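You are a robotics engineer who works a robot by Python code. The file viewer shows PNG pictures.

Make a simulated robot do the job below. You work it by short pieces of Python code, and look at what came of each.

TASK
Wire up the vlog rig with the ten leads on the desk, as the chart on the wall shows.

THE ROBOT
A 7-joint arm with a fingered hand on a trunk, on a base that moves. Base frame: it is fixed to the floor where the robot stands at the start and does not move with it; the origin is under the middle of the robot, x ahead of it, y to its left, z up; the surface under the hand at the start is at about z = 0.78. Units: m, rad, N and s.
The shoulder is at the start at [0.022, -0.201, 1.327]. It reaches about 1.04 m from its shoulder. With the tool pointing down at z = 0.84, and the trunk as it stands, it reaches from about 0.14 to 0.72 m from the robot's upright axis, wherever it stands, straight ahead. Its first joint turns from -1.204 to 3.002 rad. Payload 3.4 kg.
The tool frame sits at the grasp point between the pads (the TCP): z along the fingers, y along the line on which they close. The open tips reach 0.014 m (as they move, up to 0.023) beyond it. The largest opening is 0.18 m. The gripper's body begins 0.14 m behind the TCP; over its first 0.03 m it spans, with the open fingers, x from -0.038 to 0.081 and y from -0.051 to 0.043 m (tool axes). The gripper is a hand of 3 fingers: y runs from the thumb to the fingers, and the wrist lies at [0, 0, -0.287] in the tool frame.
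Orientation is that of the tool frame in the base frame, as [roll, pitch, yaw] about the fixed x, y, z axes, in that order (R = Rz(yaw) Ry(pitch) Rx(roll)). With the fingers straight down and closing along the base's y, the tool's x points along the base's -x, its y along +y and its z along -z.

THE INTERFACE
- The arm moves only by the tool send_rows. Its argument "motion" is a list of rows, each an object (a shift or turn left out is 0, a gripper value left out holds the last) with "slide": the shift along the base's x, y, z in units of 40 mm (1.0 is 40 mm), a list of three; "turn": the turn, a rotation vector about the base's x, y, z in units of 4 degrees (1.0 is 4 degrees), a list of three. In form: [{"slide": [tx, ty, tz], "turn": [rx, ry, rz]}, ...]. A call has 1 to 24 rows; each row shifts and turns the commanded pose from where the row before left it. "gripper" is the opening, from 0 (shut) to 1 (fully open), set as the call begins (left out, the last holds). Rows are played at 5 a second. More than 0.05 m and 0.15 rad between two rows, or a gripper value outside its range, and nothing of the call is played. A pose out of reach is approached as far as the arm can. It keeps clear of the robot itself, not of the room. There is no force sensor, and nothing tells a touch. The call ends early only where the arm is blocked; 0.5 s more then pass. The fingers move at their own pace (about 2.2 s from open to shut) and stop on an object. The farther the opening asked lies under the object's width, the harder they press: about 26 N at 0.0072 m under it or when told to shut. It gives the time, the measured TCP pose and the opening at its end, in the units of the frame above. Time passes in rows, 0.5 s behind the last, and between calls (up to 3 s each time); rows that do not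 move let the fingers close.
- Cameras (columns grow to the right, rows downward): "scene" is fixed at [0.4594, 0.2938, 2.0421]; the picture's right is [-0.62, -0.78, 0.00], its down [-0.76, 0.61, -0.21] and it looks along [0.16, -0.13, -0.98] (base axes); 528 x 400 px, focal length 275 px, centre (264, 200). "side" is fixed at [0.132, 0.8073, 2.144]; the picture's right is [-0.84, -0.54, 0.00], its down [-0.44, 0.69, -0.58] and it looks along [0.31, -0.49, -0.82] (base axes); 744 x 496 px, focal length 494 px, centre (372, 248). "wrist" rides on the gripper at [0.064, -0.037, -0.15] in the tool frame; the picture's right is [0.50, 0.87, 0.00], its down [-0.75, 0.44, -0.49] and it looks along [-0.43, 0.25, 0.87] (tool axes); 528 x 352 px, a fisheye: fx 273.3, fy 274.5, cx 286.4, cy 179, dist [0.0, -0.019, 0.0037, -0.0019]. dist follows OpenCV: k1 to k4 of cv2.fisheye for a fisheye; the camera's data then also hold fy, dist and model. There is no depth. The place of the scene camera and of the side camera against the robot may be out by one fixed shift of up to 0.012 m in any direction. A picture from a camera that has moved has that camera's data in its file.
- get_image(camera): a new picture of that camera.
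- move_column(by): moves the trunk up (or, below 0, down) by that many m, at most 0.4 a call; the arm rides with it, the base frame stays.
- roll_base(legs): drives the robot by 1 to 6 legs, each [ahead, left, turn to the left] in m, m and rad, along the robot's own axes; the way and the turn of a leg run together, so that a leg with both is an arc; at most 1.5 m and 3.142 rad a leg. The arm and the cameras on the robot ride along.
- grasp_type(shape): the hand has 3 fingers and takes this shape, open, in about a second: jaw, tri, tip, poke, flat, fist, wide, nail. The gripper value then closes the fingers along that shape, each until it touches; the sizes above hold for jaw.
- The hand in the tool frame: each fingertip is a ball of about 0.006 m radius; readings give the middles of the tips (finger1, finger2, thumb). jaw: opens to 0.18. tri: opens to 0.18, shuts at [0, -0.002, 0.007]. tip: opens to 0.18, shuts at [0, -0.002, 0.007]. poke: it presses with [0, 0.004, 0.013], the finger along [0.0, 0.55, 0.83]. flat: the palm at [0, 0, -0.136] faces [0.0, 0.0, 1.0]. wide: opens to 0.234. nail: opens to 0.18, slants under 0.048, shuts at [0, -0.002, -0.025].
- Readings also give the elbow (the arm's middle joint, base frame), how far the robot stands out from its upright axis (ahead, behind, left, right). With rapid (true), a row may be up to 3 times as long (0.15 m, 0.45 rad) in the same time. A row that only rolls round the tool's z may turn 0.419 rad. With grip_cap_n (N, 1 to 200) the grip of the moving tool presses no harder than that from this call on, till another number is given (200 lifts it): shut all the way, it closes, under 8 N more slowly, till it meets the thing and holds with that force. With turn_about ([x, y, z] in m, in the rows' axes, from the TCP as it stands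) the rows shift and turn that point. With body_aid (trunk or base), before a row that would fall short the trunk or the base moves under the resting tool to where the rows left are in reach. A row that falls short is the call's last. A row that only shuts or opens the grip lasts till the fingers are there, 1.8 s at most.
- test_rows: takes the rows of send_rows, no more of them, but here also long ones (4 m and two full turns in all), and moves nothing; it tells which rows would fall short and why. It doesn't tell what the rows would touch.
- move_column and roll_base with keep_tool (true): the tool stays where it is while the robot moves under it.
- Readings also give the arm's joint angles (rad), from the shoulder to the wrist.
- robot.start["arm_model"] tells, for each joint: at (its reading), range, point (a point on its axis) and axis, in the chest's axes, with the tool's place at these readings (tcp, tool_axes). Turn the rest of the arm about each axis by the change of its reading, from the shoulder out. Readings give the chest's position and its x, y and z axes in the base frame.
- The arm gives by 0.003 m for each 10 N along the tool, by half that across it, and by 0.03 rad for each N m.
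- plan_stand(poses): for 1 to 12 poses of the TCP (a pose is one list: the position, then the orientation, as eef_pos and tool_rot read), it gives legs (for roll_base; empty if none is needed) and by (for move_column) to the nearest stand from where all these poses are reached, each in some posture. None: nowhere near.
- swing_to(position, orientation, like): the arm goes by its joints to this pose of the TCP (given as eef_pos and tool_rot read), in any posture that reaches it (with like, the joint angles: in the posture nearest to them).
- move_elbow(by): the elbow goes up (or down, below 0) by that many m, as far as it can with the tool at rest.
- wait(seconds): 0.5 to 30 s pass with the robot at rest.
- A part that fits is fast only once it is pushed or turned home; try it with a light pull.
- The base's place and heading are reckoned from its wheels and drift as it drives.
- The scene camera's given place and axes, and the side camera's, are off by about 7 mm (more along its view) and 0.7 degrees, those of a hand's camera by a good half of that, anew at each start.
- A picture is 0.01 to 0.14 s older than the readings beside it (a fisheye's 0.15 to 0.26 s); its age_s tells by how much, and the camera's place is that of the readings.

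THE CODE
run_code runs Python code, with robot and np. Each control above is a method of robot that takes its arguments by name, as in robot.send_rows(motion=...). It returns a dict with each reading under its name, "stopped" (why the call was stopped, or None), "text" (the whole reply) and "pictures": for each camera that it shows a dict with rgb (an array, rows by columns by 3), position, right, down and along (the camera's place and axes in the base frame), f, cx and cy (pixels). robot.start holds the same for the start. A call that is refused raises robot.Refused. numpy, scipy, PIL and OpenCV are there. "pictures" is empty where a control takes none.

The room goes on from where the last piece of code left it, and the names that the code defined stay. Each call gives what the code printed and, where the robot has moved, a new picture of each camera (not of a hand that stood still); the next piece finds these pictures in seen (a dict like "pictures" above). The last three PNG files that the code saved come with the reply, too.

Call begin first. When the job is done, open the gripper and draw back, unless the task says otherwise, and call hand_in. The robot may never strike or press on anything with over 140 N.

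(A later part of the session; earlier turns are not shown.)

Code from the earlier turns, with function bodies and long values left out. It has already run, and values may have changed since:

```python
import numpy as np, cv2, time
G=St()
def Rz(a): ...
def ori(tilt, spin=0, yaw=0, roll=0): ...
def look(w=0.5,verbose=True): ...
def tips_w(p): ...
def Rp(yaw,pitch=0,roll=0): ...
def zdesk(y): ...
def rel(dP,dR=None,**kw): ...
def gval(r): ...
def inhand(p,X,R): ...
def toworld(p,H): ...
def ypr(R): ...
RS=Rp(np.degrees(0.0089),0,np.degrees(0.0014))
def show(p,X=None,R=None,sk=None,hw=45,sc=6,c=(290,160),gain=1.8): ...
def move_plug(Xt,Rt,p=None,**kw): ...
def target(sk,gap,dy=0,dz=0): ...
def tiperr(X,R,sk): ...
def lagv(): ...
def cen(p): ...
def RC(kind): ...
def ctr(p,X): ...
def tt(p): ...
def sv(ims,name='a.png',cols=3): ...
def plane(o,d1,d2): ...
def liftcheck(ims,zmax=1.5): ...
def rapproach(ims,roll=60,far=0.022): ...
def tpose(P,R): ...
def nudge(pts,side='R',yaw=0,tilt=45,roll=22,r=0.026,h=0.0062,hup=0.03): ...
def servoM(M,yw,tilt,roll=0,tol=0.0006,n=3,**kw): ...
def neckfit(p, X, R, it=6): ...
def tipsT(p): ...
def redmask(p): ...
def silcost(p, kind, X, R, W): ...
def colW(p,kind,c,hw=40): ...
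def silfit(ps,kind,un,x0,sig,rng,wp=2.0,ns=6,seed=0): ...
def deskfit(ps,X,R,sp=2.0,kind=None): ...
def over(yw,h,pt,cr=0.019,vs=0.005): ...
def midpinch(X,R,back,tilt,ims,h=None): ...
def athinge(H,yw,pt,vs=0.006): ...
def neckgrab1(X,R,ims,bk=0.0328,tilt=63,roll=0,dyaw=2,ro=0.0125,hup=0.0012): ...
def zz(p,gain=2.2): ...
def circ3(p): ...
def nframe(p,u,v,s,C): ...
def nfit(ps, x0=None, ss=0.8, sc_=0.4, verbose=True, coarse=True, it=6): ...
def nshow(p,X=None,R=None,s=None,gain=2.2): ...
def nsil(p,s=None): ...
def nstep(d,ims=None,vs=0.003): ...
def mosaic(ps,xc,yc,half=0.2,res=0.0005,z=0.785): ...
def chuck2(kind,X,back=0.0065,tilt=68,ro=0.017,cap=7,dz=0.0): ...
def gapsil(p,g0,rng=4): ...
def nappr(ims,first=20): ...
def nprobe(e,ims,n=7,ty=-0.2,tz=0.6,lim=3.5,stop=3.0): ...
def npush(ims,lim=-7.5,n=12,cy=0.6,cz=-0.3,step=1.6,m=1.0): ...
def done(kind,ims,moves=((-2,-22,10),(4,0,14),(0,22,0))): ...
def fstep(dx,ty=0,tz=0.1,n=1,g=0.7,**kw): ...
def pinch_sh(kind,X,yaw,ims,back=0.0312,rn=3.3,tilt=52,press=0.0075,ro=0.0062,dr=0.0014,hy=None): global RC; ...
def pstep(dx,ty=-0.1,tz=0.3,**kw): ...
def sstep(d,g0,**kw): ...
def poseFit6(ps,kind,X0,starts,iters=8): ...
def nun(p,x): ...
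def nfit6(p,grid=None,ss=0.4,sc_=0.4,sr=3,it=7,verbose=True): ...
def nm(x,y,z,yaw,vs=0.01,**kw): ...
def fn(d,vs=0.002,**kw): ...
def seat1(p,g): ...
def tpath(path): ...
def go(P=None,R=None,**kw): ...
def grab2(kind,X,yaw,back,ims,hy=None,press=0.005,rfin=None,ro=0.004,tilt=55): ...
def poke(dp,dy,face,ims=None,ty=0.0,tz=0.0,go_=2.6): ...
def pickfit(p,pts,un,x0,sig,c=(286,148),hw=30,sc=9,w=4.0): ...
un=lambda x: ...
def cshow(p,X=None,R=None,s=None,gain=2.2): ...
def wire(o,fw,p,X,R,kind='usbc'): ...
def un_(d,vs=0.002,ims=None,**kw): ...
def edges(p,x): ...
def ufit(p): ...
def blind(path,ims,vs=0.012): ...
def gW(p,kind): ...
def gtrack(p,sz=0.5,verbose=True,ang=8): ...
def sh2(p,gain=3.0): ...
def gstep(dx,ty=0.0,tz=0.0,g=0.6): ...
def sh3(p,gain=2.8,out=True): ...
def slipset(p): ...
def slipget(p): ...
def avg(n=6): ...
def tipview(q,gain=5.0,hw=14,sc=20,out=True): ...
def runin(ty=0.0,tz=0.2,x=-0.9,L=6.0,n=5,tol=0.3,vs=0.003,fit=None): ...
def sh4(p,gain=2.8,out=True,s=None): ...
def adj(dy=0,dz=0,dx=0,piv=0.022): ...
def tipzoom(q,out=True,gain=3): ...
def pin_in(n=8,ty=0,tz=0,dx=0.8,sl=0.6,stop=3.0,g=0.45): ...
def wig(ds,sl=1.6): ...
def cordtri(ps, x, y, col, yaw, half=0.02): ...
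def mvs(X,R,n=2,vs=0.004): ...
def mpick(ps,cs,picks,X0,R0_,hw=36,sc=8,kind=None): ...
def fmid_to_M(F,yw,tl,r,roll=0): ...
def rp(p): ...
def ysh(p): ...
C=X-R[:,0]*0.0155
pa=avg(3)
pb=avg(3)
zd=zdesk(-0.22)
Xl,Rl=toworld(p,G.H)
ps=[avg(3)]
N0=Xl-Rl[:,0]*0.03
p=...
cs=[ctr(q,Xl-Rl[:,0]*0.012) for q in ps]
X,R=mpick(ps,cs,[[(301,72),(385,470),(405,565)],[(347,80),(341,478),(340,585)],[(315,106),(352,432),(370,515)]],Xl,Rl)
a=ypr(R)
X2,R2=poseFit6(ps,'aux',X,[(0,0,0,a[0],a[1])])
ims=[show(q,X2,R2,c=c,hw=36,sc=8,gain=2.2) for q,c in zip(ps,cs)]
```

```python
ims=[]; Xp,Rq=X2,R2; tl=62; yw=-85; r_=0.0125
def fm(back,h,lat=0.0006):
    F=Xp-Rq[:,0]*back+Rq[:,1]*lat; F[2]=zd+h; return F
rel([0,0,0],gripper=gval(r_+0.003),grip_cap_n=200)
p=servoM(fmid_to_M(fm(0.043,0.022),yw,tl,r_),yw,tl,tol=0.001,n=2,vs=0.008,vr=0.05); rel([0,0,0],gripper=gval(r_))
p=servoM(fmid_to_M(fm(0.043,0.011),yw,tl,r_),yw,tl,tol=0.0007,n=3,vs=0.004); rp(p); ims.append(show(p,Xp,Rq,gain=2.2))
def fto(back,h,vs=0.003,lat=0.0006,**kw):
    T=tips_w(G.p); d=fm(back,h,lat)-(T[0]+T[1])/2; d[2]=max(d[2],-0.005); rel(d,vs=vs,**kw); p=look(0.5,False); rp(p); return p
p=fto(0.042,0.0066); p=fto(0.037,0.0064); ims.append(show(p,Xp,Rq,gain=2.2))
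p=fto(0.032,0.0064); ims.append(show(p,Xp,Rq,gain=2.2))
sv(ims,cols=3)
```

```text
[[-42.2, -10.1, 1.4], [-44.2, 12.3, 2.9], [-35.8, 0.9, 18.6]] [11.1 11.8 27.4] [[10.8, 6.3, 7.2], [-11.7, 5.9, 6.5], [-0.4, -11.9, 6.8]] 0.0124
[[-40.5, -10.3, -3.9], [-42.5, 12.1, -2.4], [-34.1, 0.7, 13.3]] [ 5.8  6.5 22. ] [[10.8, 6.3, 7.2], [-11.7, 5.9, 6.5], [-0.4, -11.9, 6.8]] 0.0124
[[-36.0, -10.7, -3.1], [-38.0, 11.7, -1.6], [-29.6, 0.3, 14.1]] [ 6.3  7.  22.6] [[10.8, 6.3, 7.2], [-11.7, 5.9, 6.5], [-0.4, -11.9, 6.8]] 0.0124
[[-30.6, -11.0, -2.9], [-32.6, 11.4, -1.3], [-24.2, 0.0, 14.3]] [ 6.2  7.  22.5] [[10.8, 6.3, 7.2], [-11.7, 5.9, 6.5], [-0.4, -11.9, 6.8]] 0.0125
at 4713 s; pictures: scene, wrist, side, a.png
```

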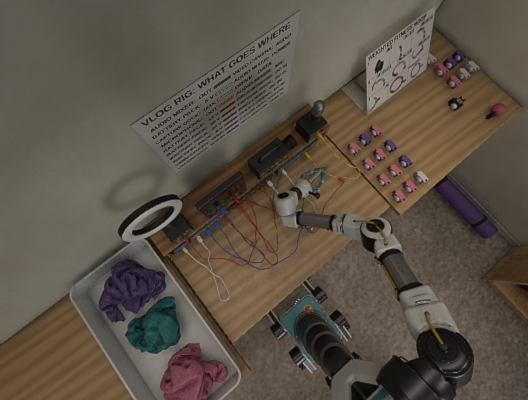

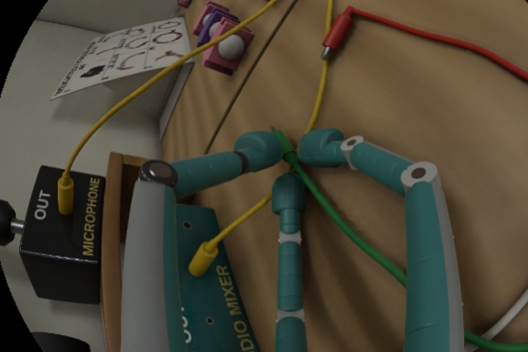

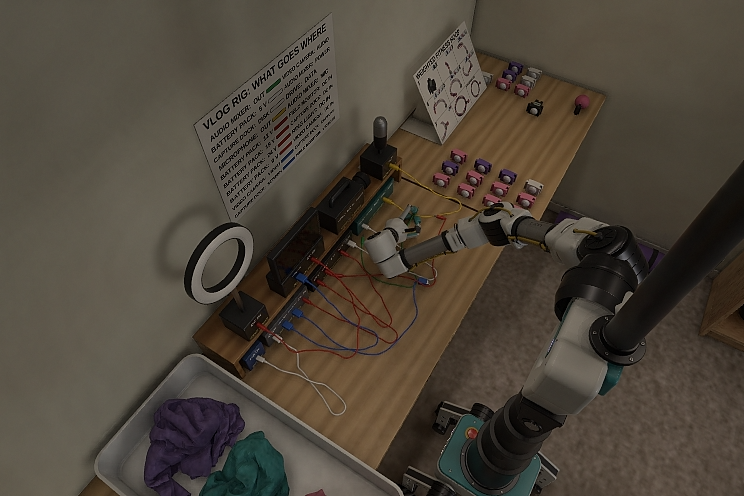

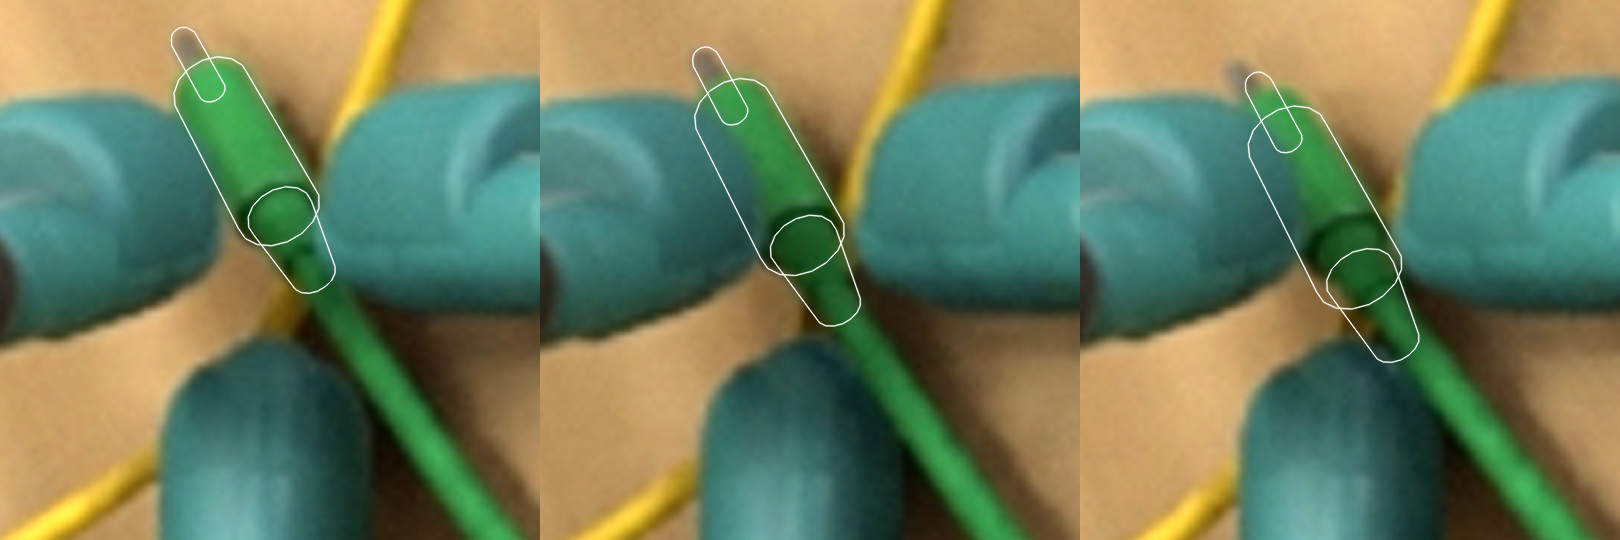

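```python
ims=[]; Xp=Xp+Rq[:,0]*0.005; p=G.p; T=tips_w(p); Fm=(T[0]+T[1])/2; dR=Rz(-7); yw=-92
rel(Fm+dR@(p['Pt']-Fm)-p['Pt']+Rz(yw)[:,0]*0.002+[0,0,-0.0014],dR,vs=0.003,vr=0.04,gripper=gval(0.0095),hold=2,grip_cap_n=4); p=look(0.5,False); rp(p); ims.append(show(p,Xp,Rq,gain=2.2))
p=fto(0.0325,0.0058,lat=0.0003); ims.append(show(p,Xp,Rq,gain=2.2)); ims.append(nshow(p,gain=2.6))
sv(ims,cols=3)
```

```text
[[-34.6, -8.3, -0.6], [-32.7, 6.4, 1.0], [-29.2, -1.0, 9.9]] [ 8.4  9.2 18.2] [[8.0, 3.9, 5.9], [-6.8, 2.6, 6.6], [0.0, -7.4, 6.2]] 0.009
[[-33.8, -6.9, -2.4], [-31.9, 7.8, -0.9], [-28.5, 0.4, 8.1]] [ 6.4  7.2 16.2] [[8.0, 3.9, 5.9], [-6.8, 2.6, 6.6], [-0.0, -7.4, 6.2]] 0.009
at 4716 s; pictures: scene, wrist, side, a.png
```

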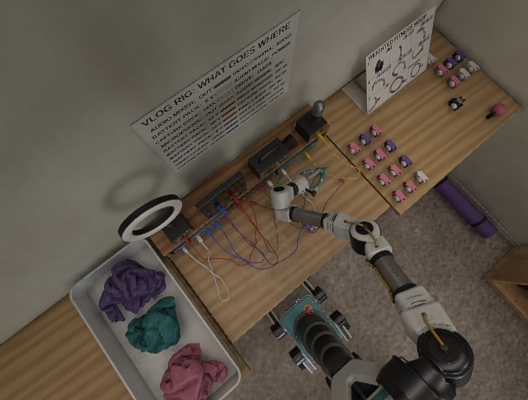

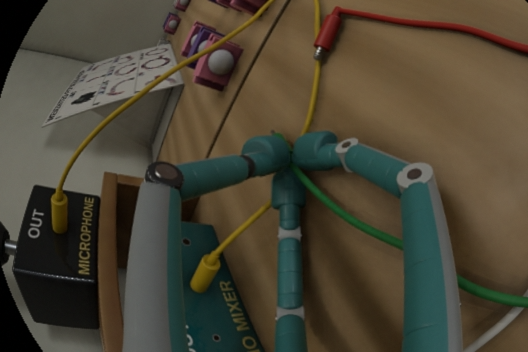

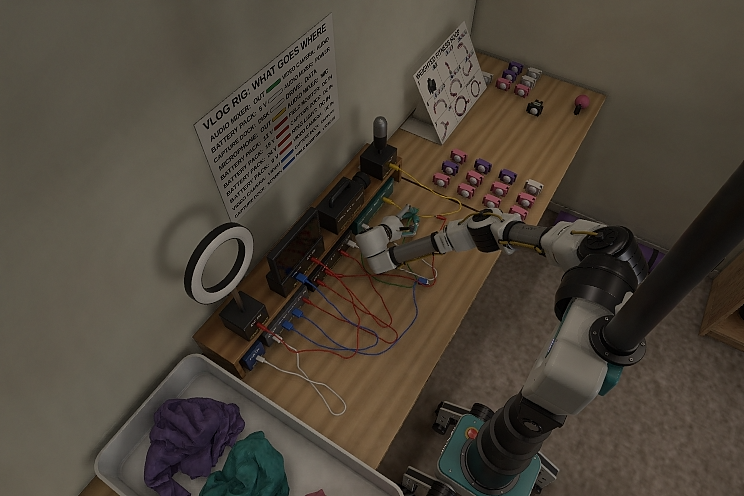

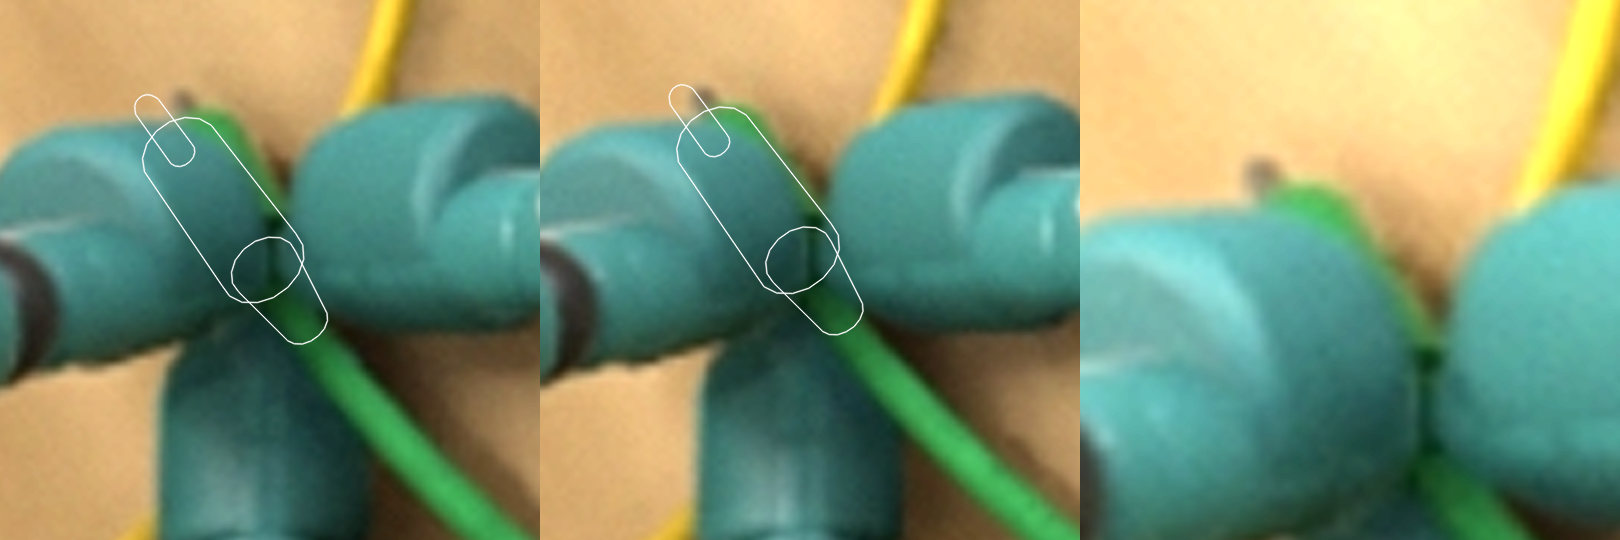

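```python
ims=[]
rel([0,0,0.002],vs=0.002,gripper=0,grip_cap_n=5,hold=3); p=look(0.5,False); rp(p); ims.append(nshow(p,gain=2.4))
rel([0,0,0.012],vs=0.005); p=look(0.5,False); rp(p); ims.append(nshow(p,gain=2.4))
G.kind='aux'; G.Cn=None; G.sn=35.5; G.xn=np.array([0,20,35.5,0,0,0.08]); print(circ3(p))
q=avg(4); X,R=nfit(q); print(np.round(X*1e3,1),ypr(R)); ims.append(nshow(q,X,R,gain=2.4)); sv(ims,cols=3)
```

```text
[[-33.4, -6.3, -2.0], [-32.8, 9.1, -1.3], [-28.1, 0.9, 8.5]] [ 6.8  6.8 16.6] [[7.9, 3.9, 6.0], [-7.5, 3.9, 5.8], [-0.0, -7.4, 6.2]] 0.0079
[[-34.0, -8.3, 9.6], [-33.3, 7.0, 10.3], [-29.2, -1.2, 19.3]] [18.4 18.5 27.6] [[7.9, 3.9, 6.0], [-7.5, 3.9, 5.8], [0.1, -6.5, 6.0]] 0.0064
(array([0.0002, 0.0016, 0.0059]), np.float64(0.008051209611218363))
nfit [-3.71 13.02 35.5   0.08  0.09  0.08] sd [0.52 0.57 0.6  0.3  0.34 0.06] c 0.13
[ 598.2 -227.8  792. ] [-88.3766 -15.0878   0.844 ]
at 4720 s; pictures: scene, wrist, side, a.png
```

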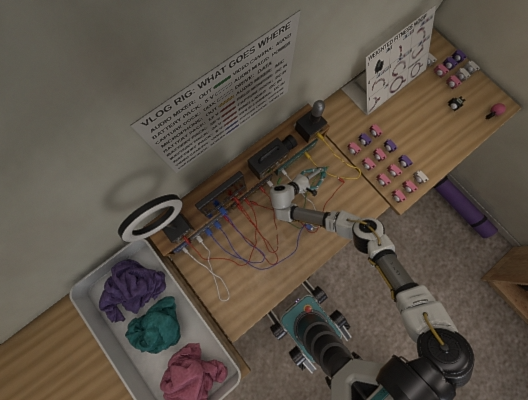

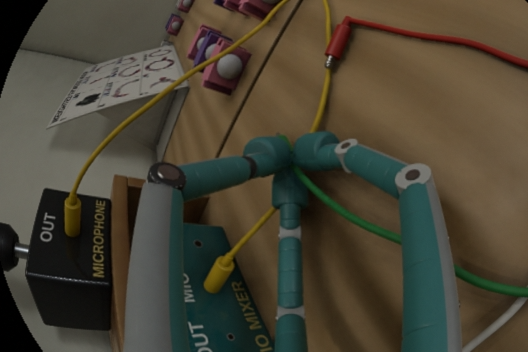

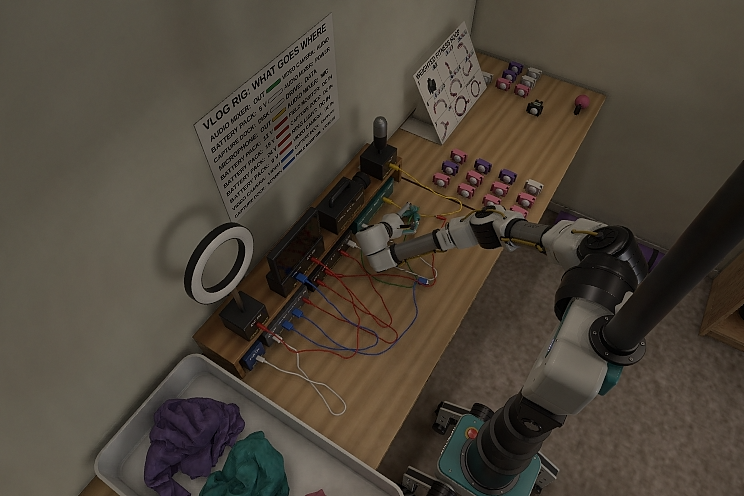

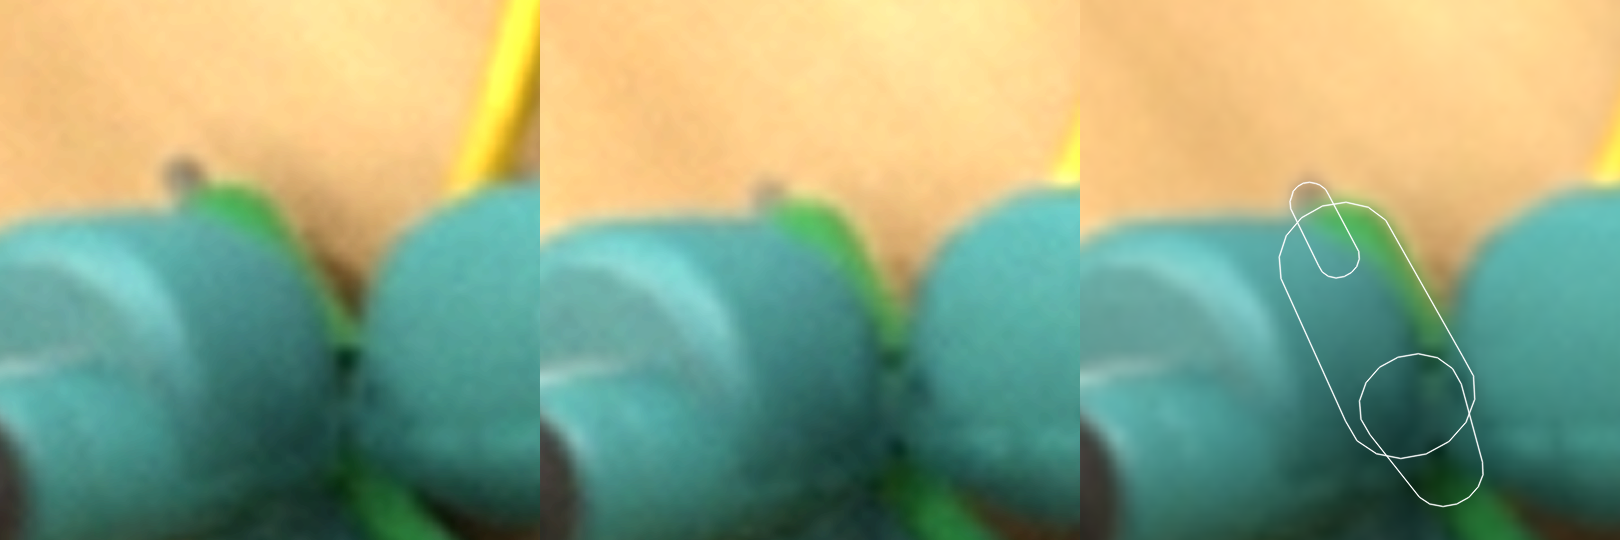

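```python
ims=[]; sk='mix_out'
def ncarry(path,vs=0.012):
    for q in path:
        move_plug(np.array(q[:3]),Rp(q[3],q[4] if len(q)>4 else 0),vs=vs,vr=0.05); p=look(0.5,False); X,R=nfit(p,ss=0.3,verbose=False)
        print(np.round(X*1e3),np.round(ypr(R)[:2],1),np.round(G.xn[:3],1),'c %.2f'%G.cost,tt(p),G.r['width']); ims.append(nshow(p,X,R,gain=2.4))
        if G.cost>0.5 or G.r['width']<0.001: print('CHECK'); return None
    return p
print(tpath([(0.60,-0.225,0.835,-80),(0.63,-0.17,0.835,-45),(0.665,-0.14,0.825,-10),(0.70,-0.137,0.816,0)]))
p=ncarry([(0.60,-0.226,0.83,-82,-10),(0.63,-0.175,0.835,-45,-6),(0.665,-0.14,0.825,-8,-2)]); print(G.r['joint angles']); sv(ims,cols=3)
```

```text
every row is in reach
[ 601. -226.  829.] [-81.8 -10.1] [-3.9 12.9 35.6] c 0.19 [[7.9, 3.9, 6.0], [-7.5, 3.9, 5.8], [0.1, -6.5, 6.0]] 0.0064
[ 630. -176.  837.] [-46.8  -6.9] [-2.1 11.9 35.5] c 0.17 [[7.9, 3.9, 6.0], [-7.5, 3.9, 5.8], [0.1, -6.5, 6.0]] 0.0064
[ 665. -138.  824.] [-8.5 -3.2] [-1.7 10.7 35.5] c 0.17 [[7.9, 3.9, 6.0], [-7.5, 3.9, 5.8], [0.1, -6.5, 6.0]] 0.0064
[0.862, 1.058, -1.951, 1.449, -0.913, -1.011, -0.511]
at 4729 s; pictures: scene, wrist, side, a.png
```

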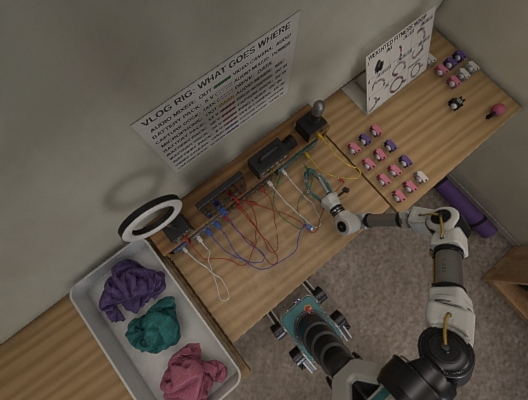

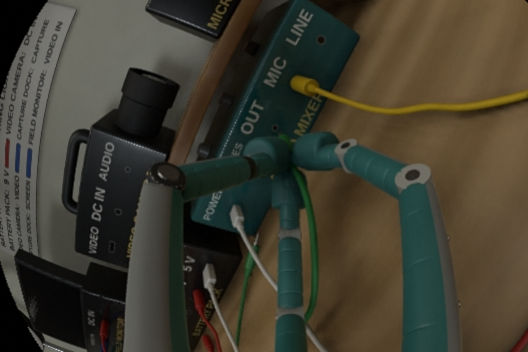

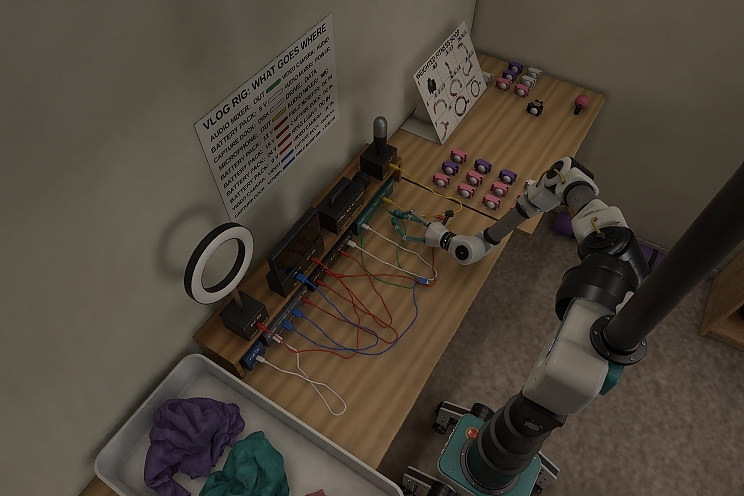

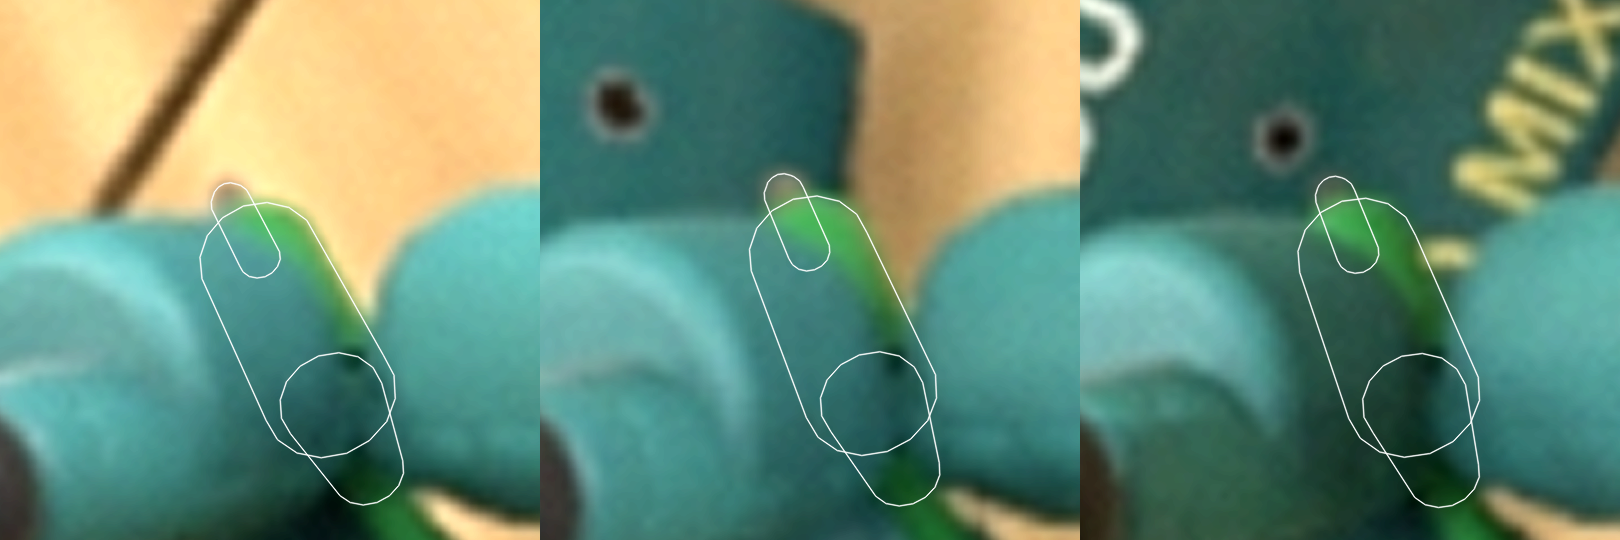

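```python
ims=[]
p,X,R,e=nappr(ims,first=18)
p,X,R,e=nstep([-3.2-e[0],-e[1]*0.7,-e[2]*0.7],ims); print(G.r['joint angles'])
sv(ims,cols=2)
```

```text
nfit [ 1.67 14.25 35.51 -0.22 -0.22  0.08] sd [2.51 2.98 0.3  0.37 0.38 0.06] c 0.21
[-2.5  3.2  0.3] [-19.1  -3.1   2.3] [-68.   -0.1   0.5] [[7.9, 3.9, 6.0], [-7.5, 3.9, 5.8], [0.1, -6.5, 6.0]] 0.0064
nfit [ 1.3  13.26 35.49 -0.11 -0.11  0.07] sd [2.17 2.64 0.3  0.38 0.38 0.06] c 0.18
[ 0.6 -1.2 -0.3] [-12.5  -0.7  -0.7]
[5.  0.7 0.7] | uv [ 3.9 14.1 35.6] [-0.3 11.5] tip [-6.2 -1.3  0.3] [-6.3  2.2 -2.1] cen [-55.2   1.4   1.5] lag [ 1.3  0.9 -0.5] w 0.0064 ang [-1.9 -0.4]
[ 2.  -0.4  0.7] | uv [ 0.8 10.4 35.5] [ 2.  10.6] tip [-4.6  1.  -1.9] [-4.6 -0.  -1.7] cen [-53.4   1.1   2.6] lag [ 1.  1. -0.] w 0.0064 ang [ 1.1 -4.1]
[ 1.4 -0.4  1.3] | uv [-0.1 10.  35.5] [ 0.3 10.6] tip [-3.   1.7 -0. ] [-2.9  1.2  0.5] cen [-51.7   1.    4.8] lag [0.3 0.2 0.9] w 0.0064 ang [ 2.  -4.4]
[0.946, 1.051, -1.99, 1.234, -1.267, -0.784, -0.188]
at 4736 s; pictures: scene, wrist, side, a.png
```

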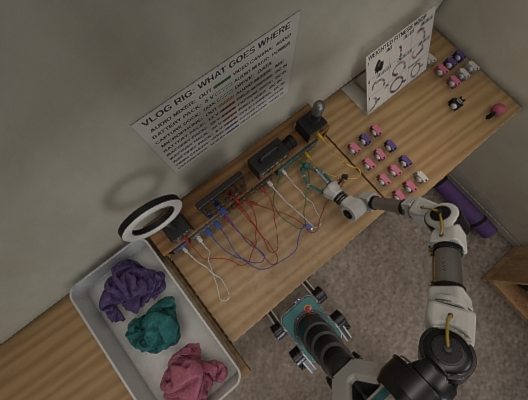

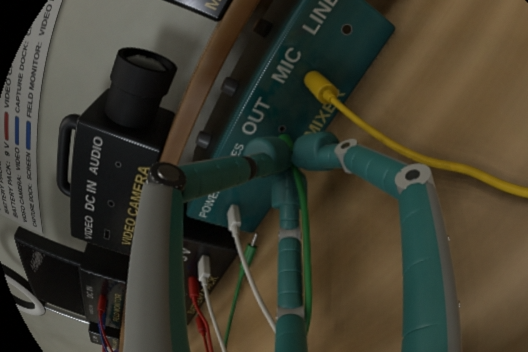

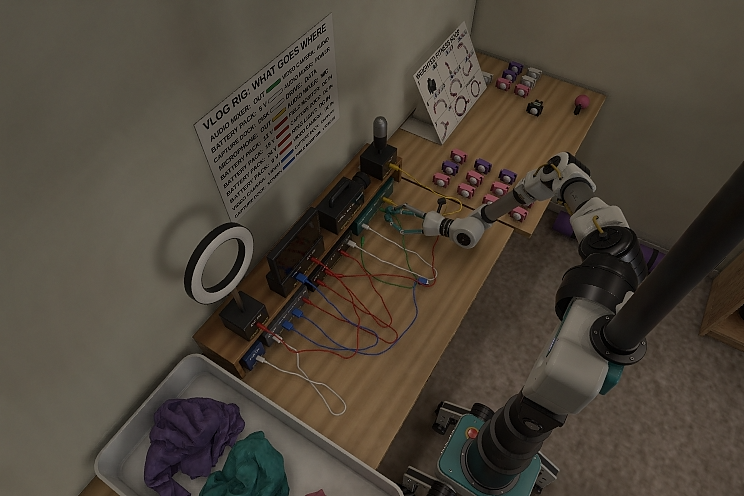

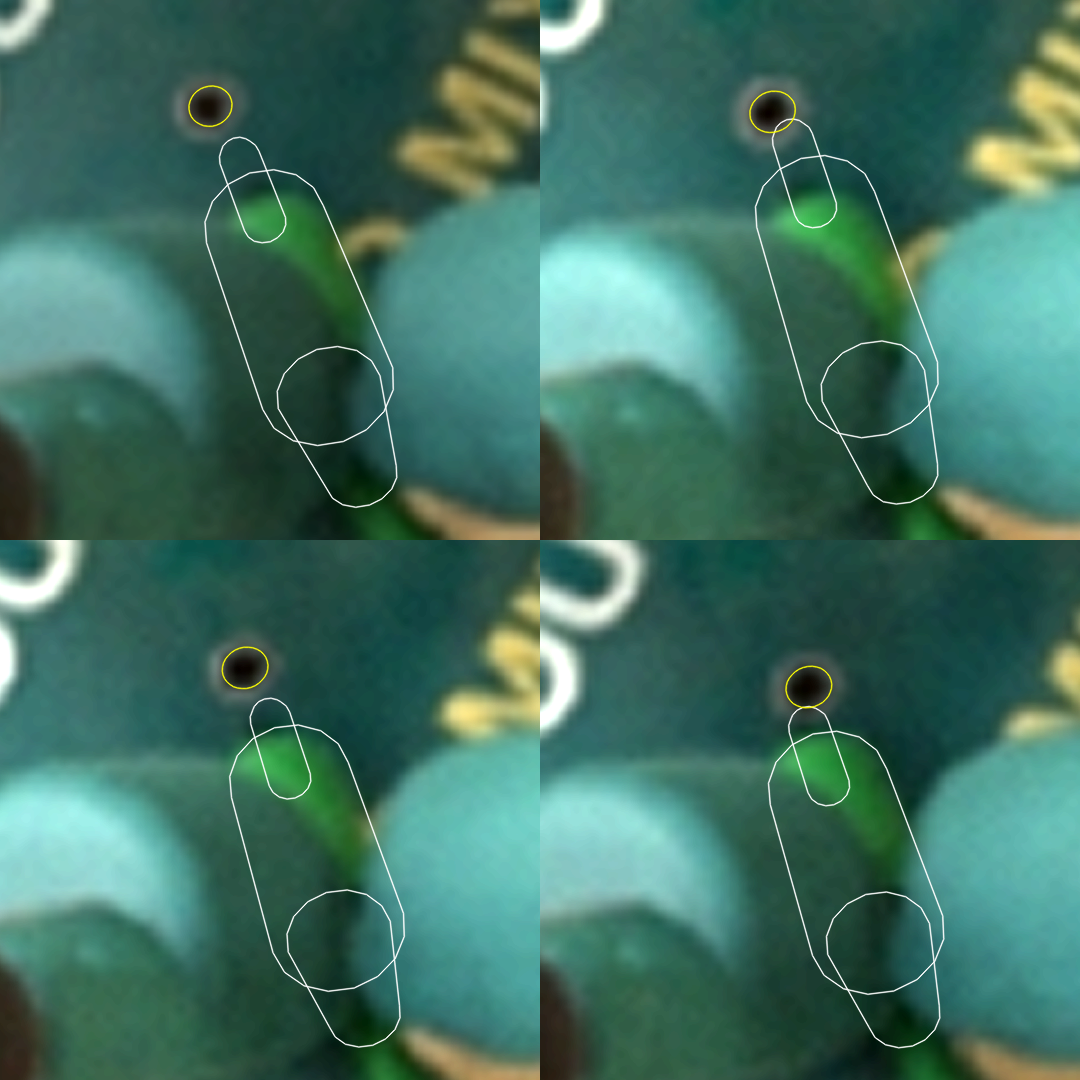

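```python
def gmap(q):
    a=q['rgb'].astype(np.float32); g=(a[...,1]-a[...,2])/(a[...,1]+8); r=(a[...,0])/(a[...,1]+8)
    o=dict(q); o['rgb']=np.clip(np.dstack([(r-0.45)*500,g*330,a[...,2]*1.2]),0,255); return o
def setuv(u,v,p=None,s=35.5):
    p=p or G.p; G.xn=np.array([u,v,s,0,0,0.08]); X,R=nframe(p,u,v,s,G.Cn); G.H=inhand(p,X,R); return X,R
def nz(q,X=None,R=None,gain=4): return show(q,X,R,sk,c=(284,138),hw=16,sc=17,gain=gain)
q=avg(8); X,R=setuv(-1.2,11.0); print(np.round(tiperr(X,R,sk),1),np.round(ypr(R),1))
sv([nz(q),nz(q,X,R),nz(gmap(q),X,R,1)],cols=3)
```

```text
[-3.   2.4  0.8] [ 3.1 -3.4 -0.2]
at 4737 s; pictures: scene, wrist, side, a.png
```

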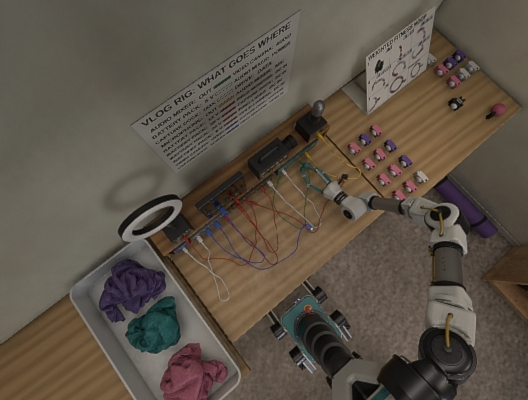

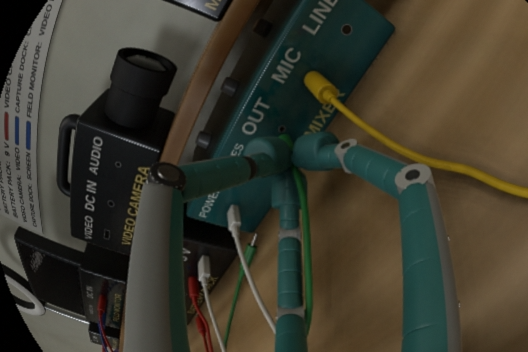

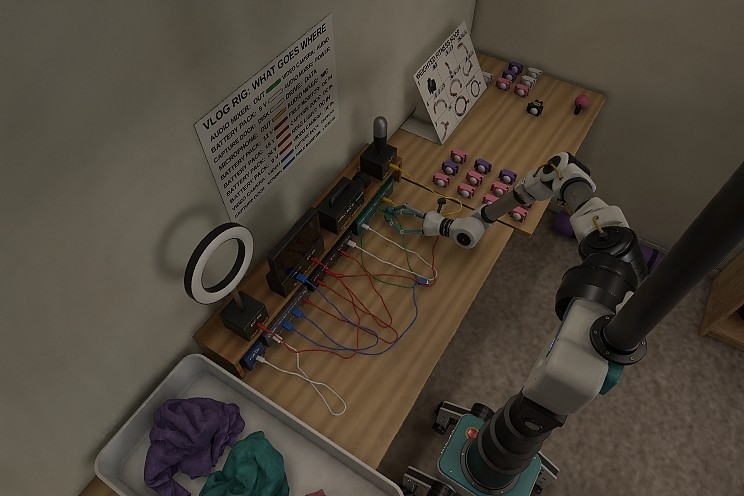

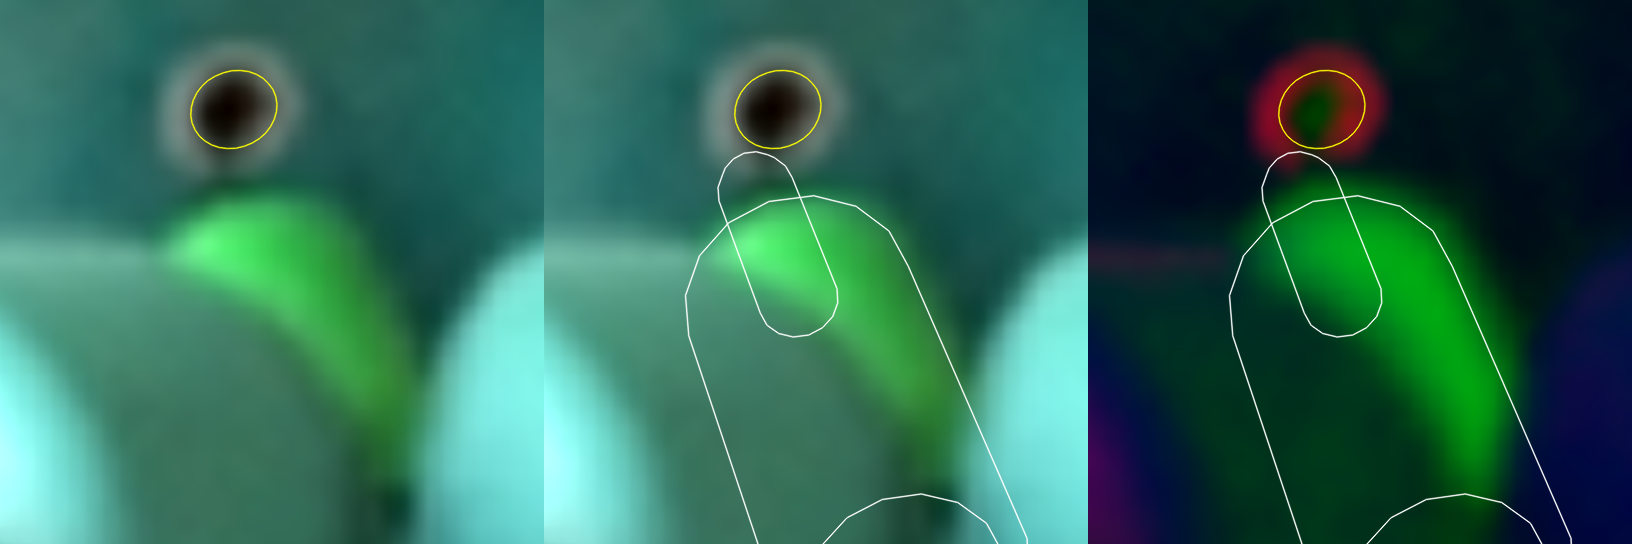

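```python
ims=[]; setuv(-1.0,11.1)
def gcen(q):
    a=q['rgb'].astype(np.float32)[128:152,274:298]; g=np.clip(((a[...,1]-a[...,2])/(a[...,1]+8)-0.25)/0.2,0,1)*(a[...,0]<0.62*a[...,1]); ys,xs=np.mgrid[128:152,274:298]
    return np.round([(g*xs).sum()/g.sum(),(g*ys).sum()/g.sum(),g.sum()],1)
move_plug(*target(sk,0.006),vs=0.005,vr=0.03); look(0.5,False)
fixed=lambda p:toworld(p,G.H)
p,e=runin(ty=0,tz=0.2,x=-0.8,n=4,tol=0.4,fit=fixed); q=avg(3); X,R=fixed(q); print(np.round(ypr(R),1),gcen(q)); ims.append(nz(q,X,R))
def nin(n=6,dx=1.1,ty=0,tz=0.2,lim=-1.8,stop=4.5,g=0.35):
    for k in range(n):
        X,R=fixed(G.p); e=tiperr(X,R,sk); rel(RS@np.r_[dx,np.clip([ty-e[1],tz-e[2]],-1,1)*g]*1e-3,vs=0.002); q=avg(2); X,R=fixed(q); e=tiperr(X,R,sk)
        print(np.round(e,1),'lag',np.round(lagv(),1),gcen(q),tt(q),G.r['width']); ims.append(nz(q,X,R))
        if lagv()[0]<lim or e[0]>stop: break
    return q
q=nin(4); sv(ims,cols=3)
```

```text
run 0 [-2.26 -0.12 -0.11] [[7.9, 3.9, 6.0], [-7.5, 3.9, 5.8], [0.1, -6.5, 6.0]] 
[0.5 0.1 0.2] [286.9 140.4  97. ]
[-0.7 -0.3  0. ] lag [ 0.5 -0.1  0.1] [286.8 140.3  99.3] [[7.9, 3.9, 6.0], [-7.5, 3.9, 5.8], [0.1, -6.5, 6.0]] 0.0064
[ 0.2 -0.   0.2] lag [0.2 0.  0.2] [286.9 140.2  99.9] [[7.9, 3.9, 6.0], [-7.5, 3.9, 5.8], [0.1, -6.5, 6.0]] 0.0064
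[ 1.9 -0.6 -0.6] lag [ 0.9 -0.6 -0.6] [286.4 140.2  87.2] [[7.9, 3.9, 6.0], [-7.5, 3.9, 5.8], [0.1, -6.5, 6.0]] 0.0064
[3.1 0.6 0.4] lag [0.9 0.4 0.1] [286.7 139.9 100.5] [[7.9, 3.9, 6.0], [-7.5, 3.9, 5.8], [0.1, -6.5, 6.0]] 0.0065
at 4745 s; pictures: scene, wrist, side, a.png
```

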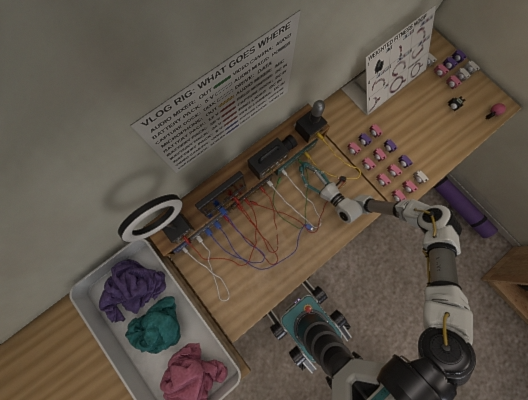

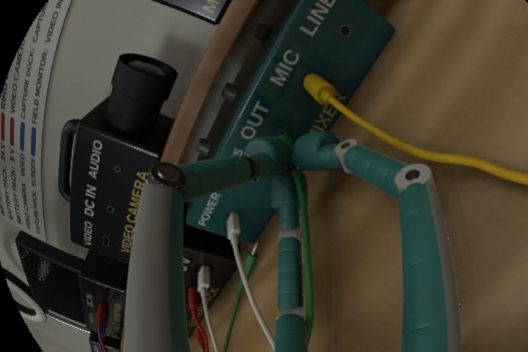

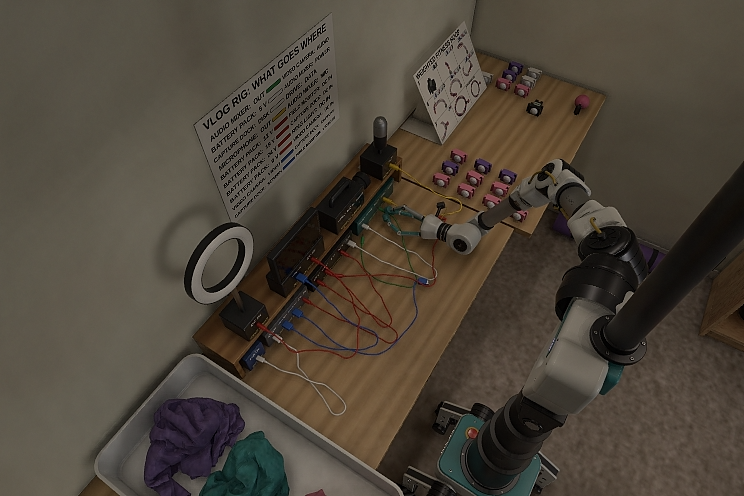

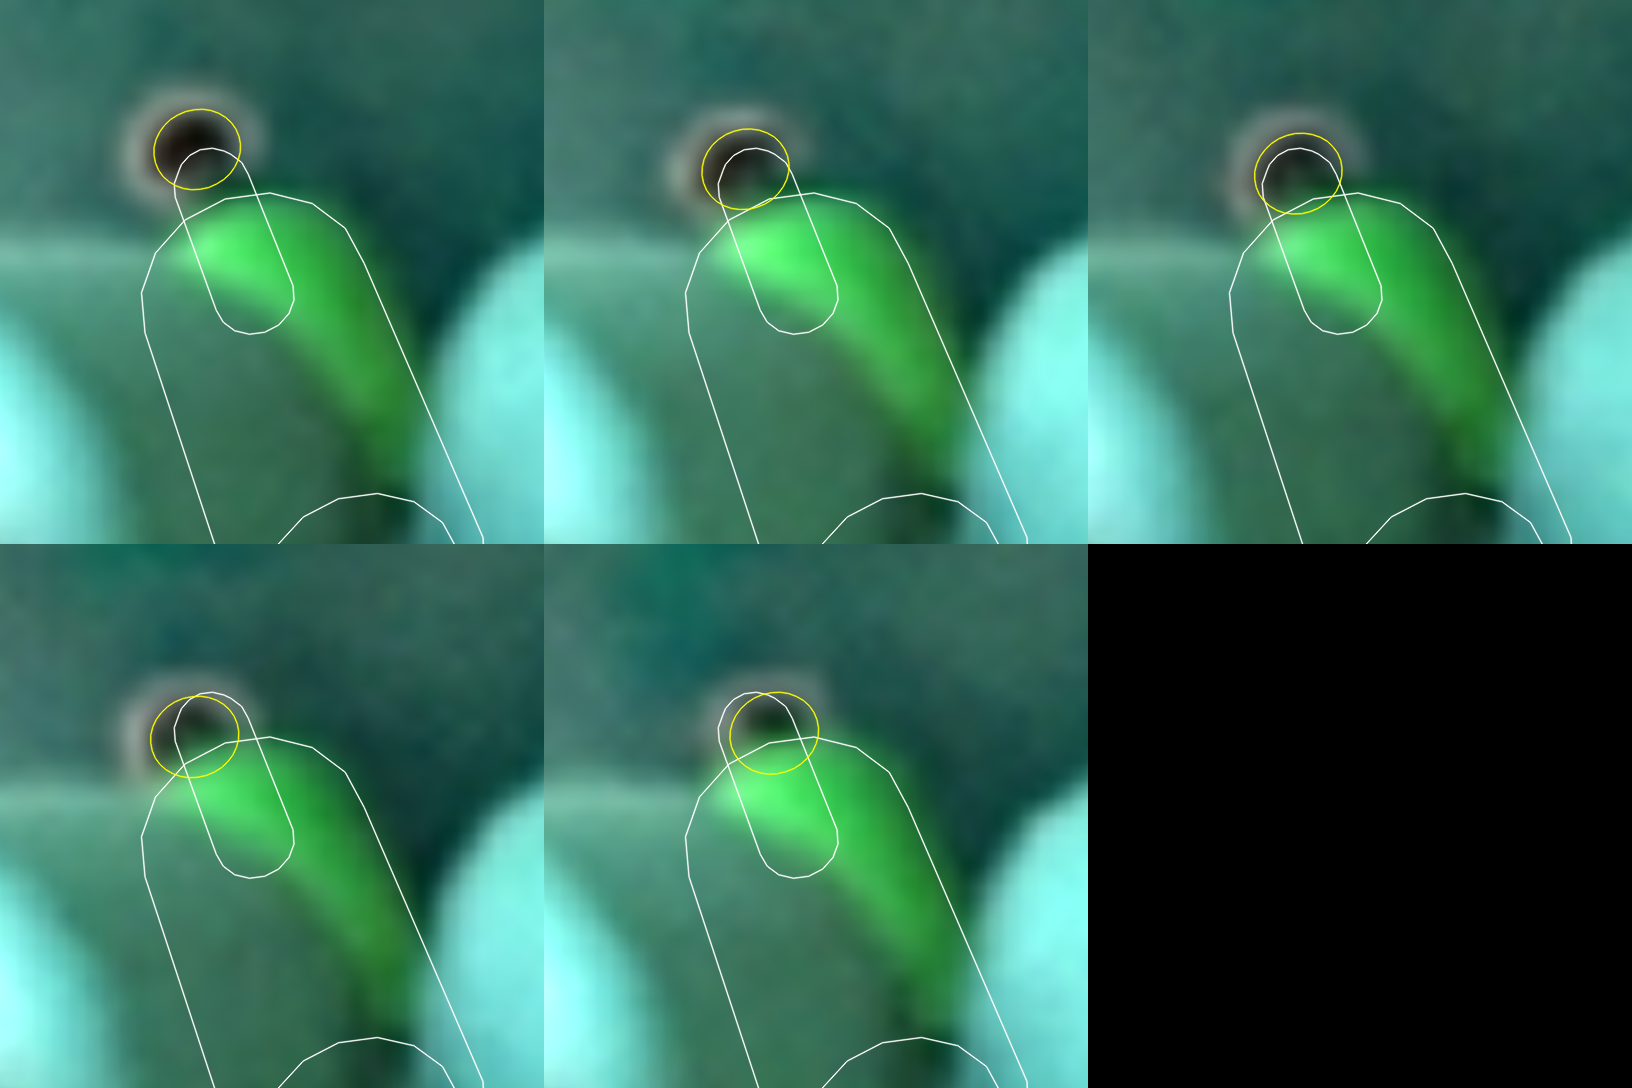

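```python
ims=[]; print(np.round(cen(G.p),1))
rel([0,0,0],grip_cap_n=7,hold=1); look(0.5,False)
q=nin(16,dx=1.5,ty=0.1,tz=0.3,lim=-8.5,stop=21,g=0.5); print(np.round(cen(G.p),1)); sv(ims[-6:],cols=3)
```

```text
[-45.9   1.3   1.4]
[ 3.9  0.2 -0.4] lag [ 0.2  0.2 -0.5] [286.1 139.4  86.2] [[6.5, 3.9, 6.3], [-7.5, 3.9, 5.8], [-0.5, -4.0, 5.9]] 0.0057
[ 4.5 -0.2 -0.2] lag [-0.7 -0.1 -0.8] [286.3 139.8  82.4] [[6.5, 3.9, 6.3], [-7.5, 3.9, 5.8], [-0.5, -4.0, 5.9]] 0.0058
[6.7 0.2 0.8] lag [0.1 0.1 0. ] [286.7 139.8  84.7] [[6.5, 3.9, 6.3], [-7.5, 3.9, 5.8], [-0.5, -4.0, 5.9]] 0.0058
[8.3 0.2 0.4] lag [ 0.1  0.2 -0.2] [286.6 139.7  80.7] [[6.5, 3.9, 6.3], [-7.5, 3.9, 5.8], [-0.5, -4.0, 5.9]] 0.0058
[9.1 0.2 0.2] lag [-0.6  0.1 -0.3] [286.7 139.7  76.9] [[6.5, 3.9, 6.3], [-7.5, 3.9, 5.8], [-0.5, -4.0, 5.9]] 0.006
[9.5 0.2 0.9] lag [-1.6  0.2  0.3] [287.1 140.   77.2] [[6.5, 3.9, 6.3], [-7.5, 3.9, 5.8], [-0.5, -4.0, 5.9]] 0.0061
[10.2 -0.5  0.5] lag [-2.4 -0.5  0.3] [286.9 140.2  65.8] [[6.5, 3.9, 6.3], [-7.5, 3.9, 5.8], [-0.5, -4.0, 5.9]] 0.0058
[11.2  0.2 -0. ] lag [-2.9 -0.  -0.1] [286.9 140.   74.5] [[6.5, 3.9, 6.3], [-7.5, 3.9, 5.8], [-0.6, -3.9, 4.9]] 0.0067
[11.7 -0.4 -0.5] lag [-4.  -0.6 -0.7] [286.5 140.   67.8] [[6.5, 3.9, 6.3], [-7.5, 3.9, 5.8], [-0.6, -3.9, 4.9]] 0.0064
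[12.5  0.1 -0.2] lag [-4.6 -0.3 -0.8] [287.  140.2  68.3] [[6.5, 3.9, 6.3], [-7.5, 3.9, 5.8], [-0.6, -3.9, 4.9]] 0.0064
[15.6  0.   1.6] lag [-3.  -0.4  0.6] [287.9 140.6  28.6] [[7.8, 3.2, 5.7], [-7.2, 2.1, 5.6], [0.8, -2.7, 3.9]] 0.0062
[15.7  0.1  1.5] lag [-4.4 -0.4  1. ] [287.9 140.5  29.3] [[7.8, 3.2, 5.7], [-7.2, 2.1, 5.6], [0.8, -2.7, 3.9]] 0.0062
[16.1 -0.   0.6] lag [-5.5 -0.5  0.6] [287.3 140.3  27.6] [[6.4, 1.5, 6.1], [-7.2, 2.1, 5.6], [0.8, -2.7, 3.9]] 0.0067
[16.2 -0.2  0.2] lag [-6.9 -0.8  0.4] [287.1 140.3  27.1] [[6.4, 1.5, 6.1], [-7.2, 2.1, 5.6], [0.8, -2.7, 3.9]] 0.0067
[16.6  0.   0.6] lag [-8.1 -0.7  0.7] [287.6 140.4  24.9] [[8.2, 2.3, 6.0], [-7.2, 2.1, 5.6], [-0.0, -2.1, 5.1]] 0.006
[16.6 -0.   0.5] lag [-9.5 -0.8  0.7] [287.6 140.4  25.7] [[8.2, 2.3, 6.0], [-7.2, 2.1, 5.6], [0.0, -2.1, 5.1]] 0.006
[-32.8   0.5   1.2]
at 4763 s; pictures: scene, wrist, side, a.png
```

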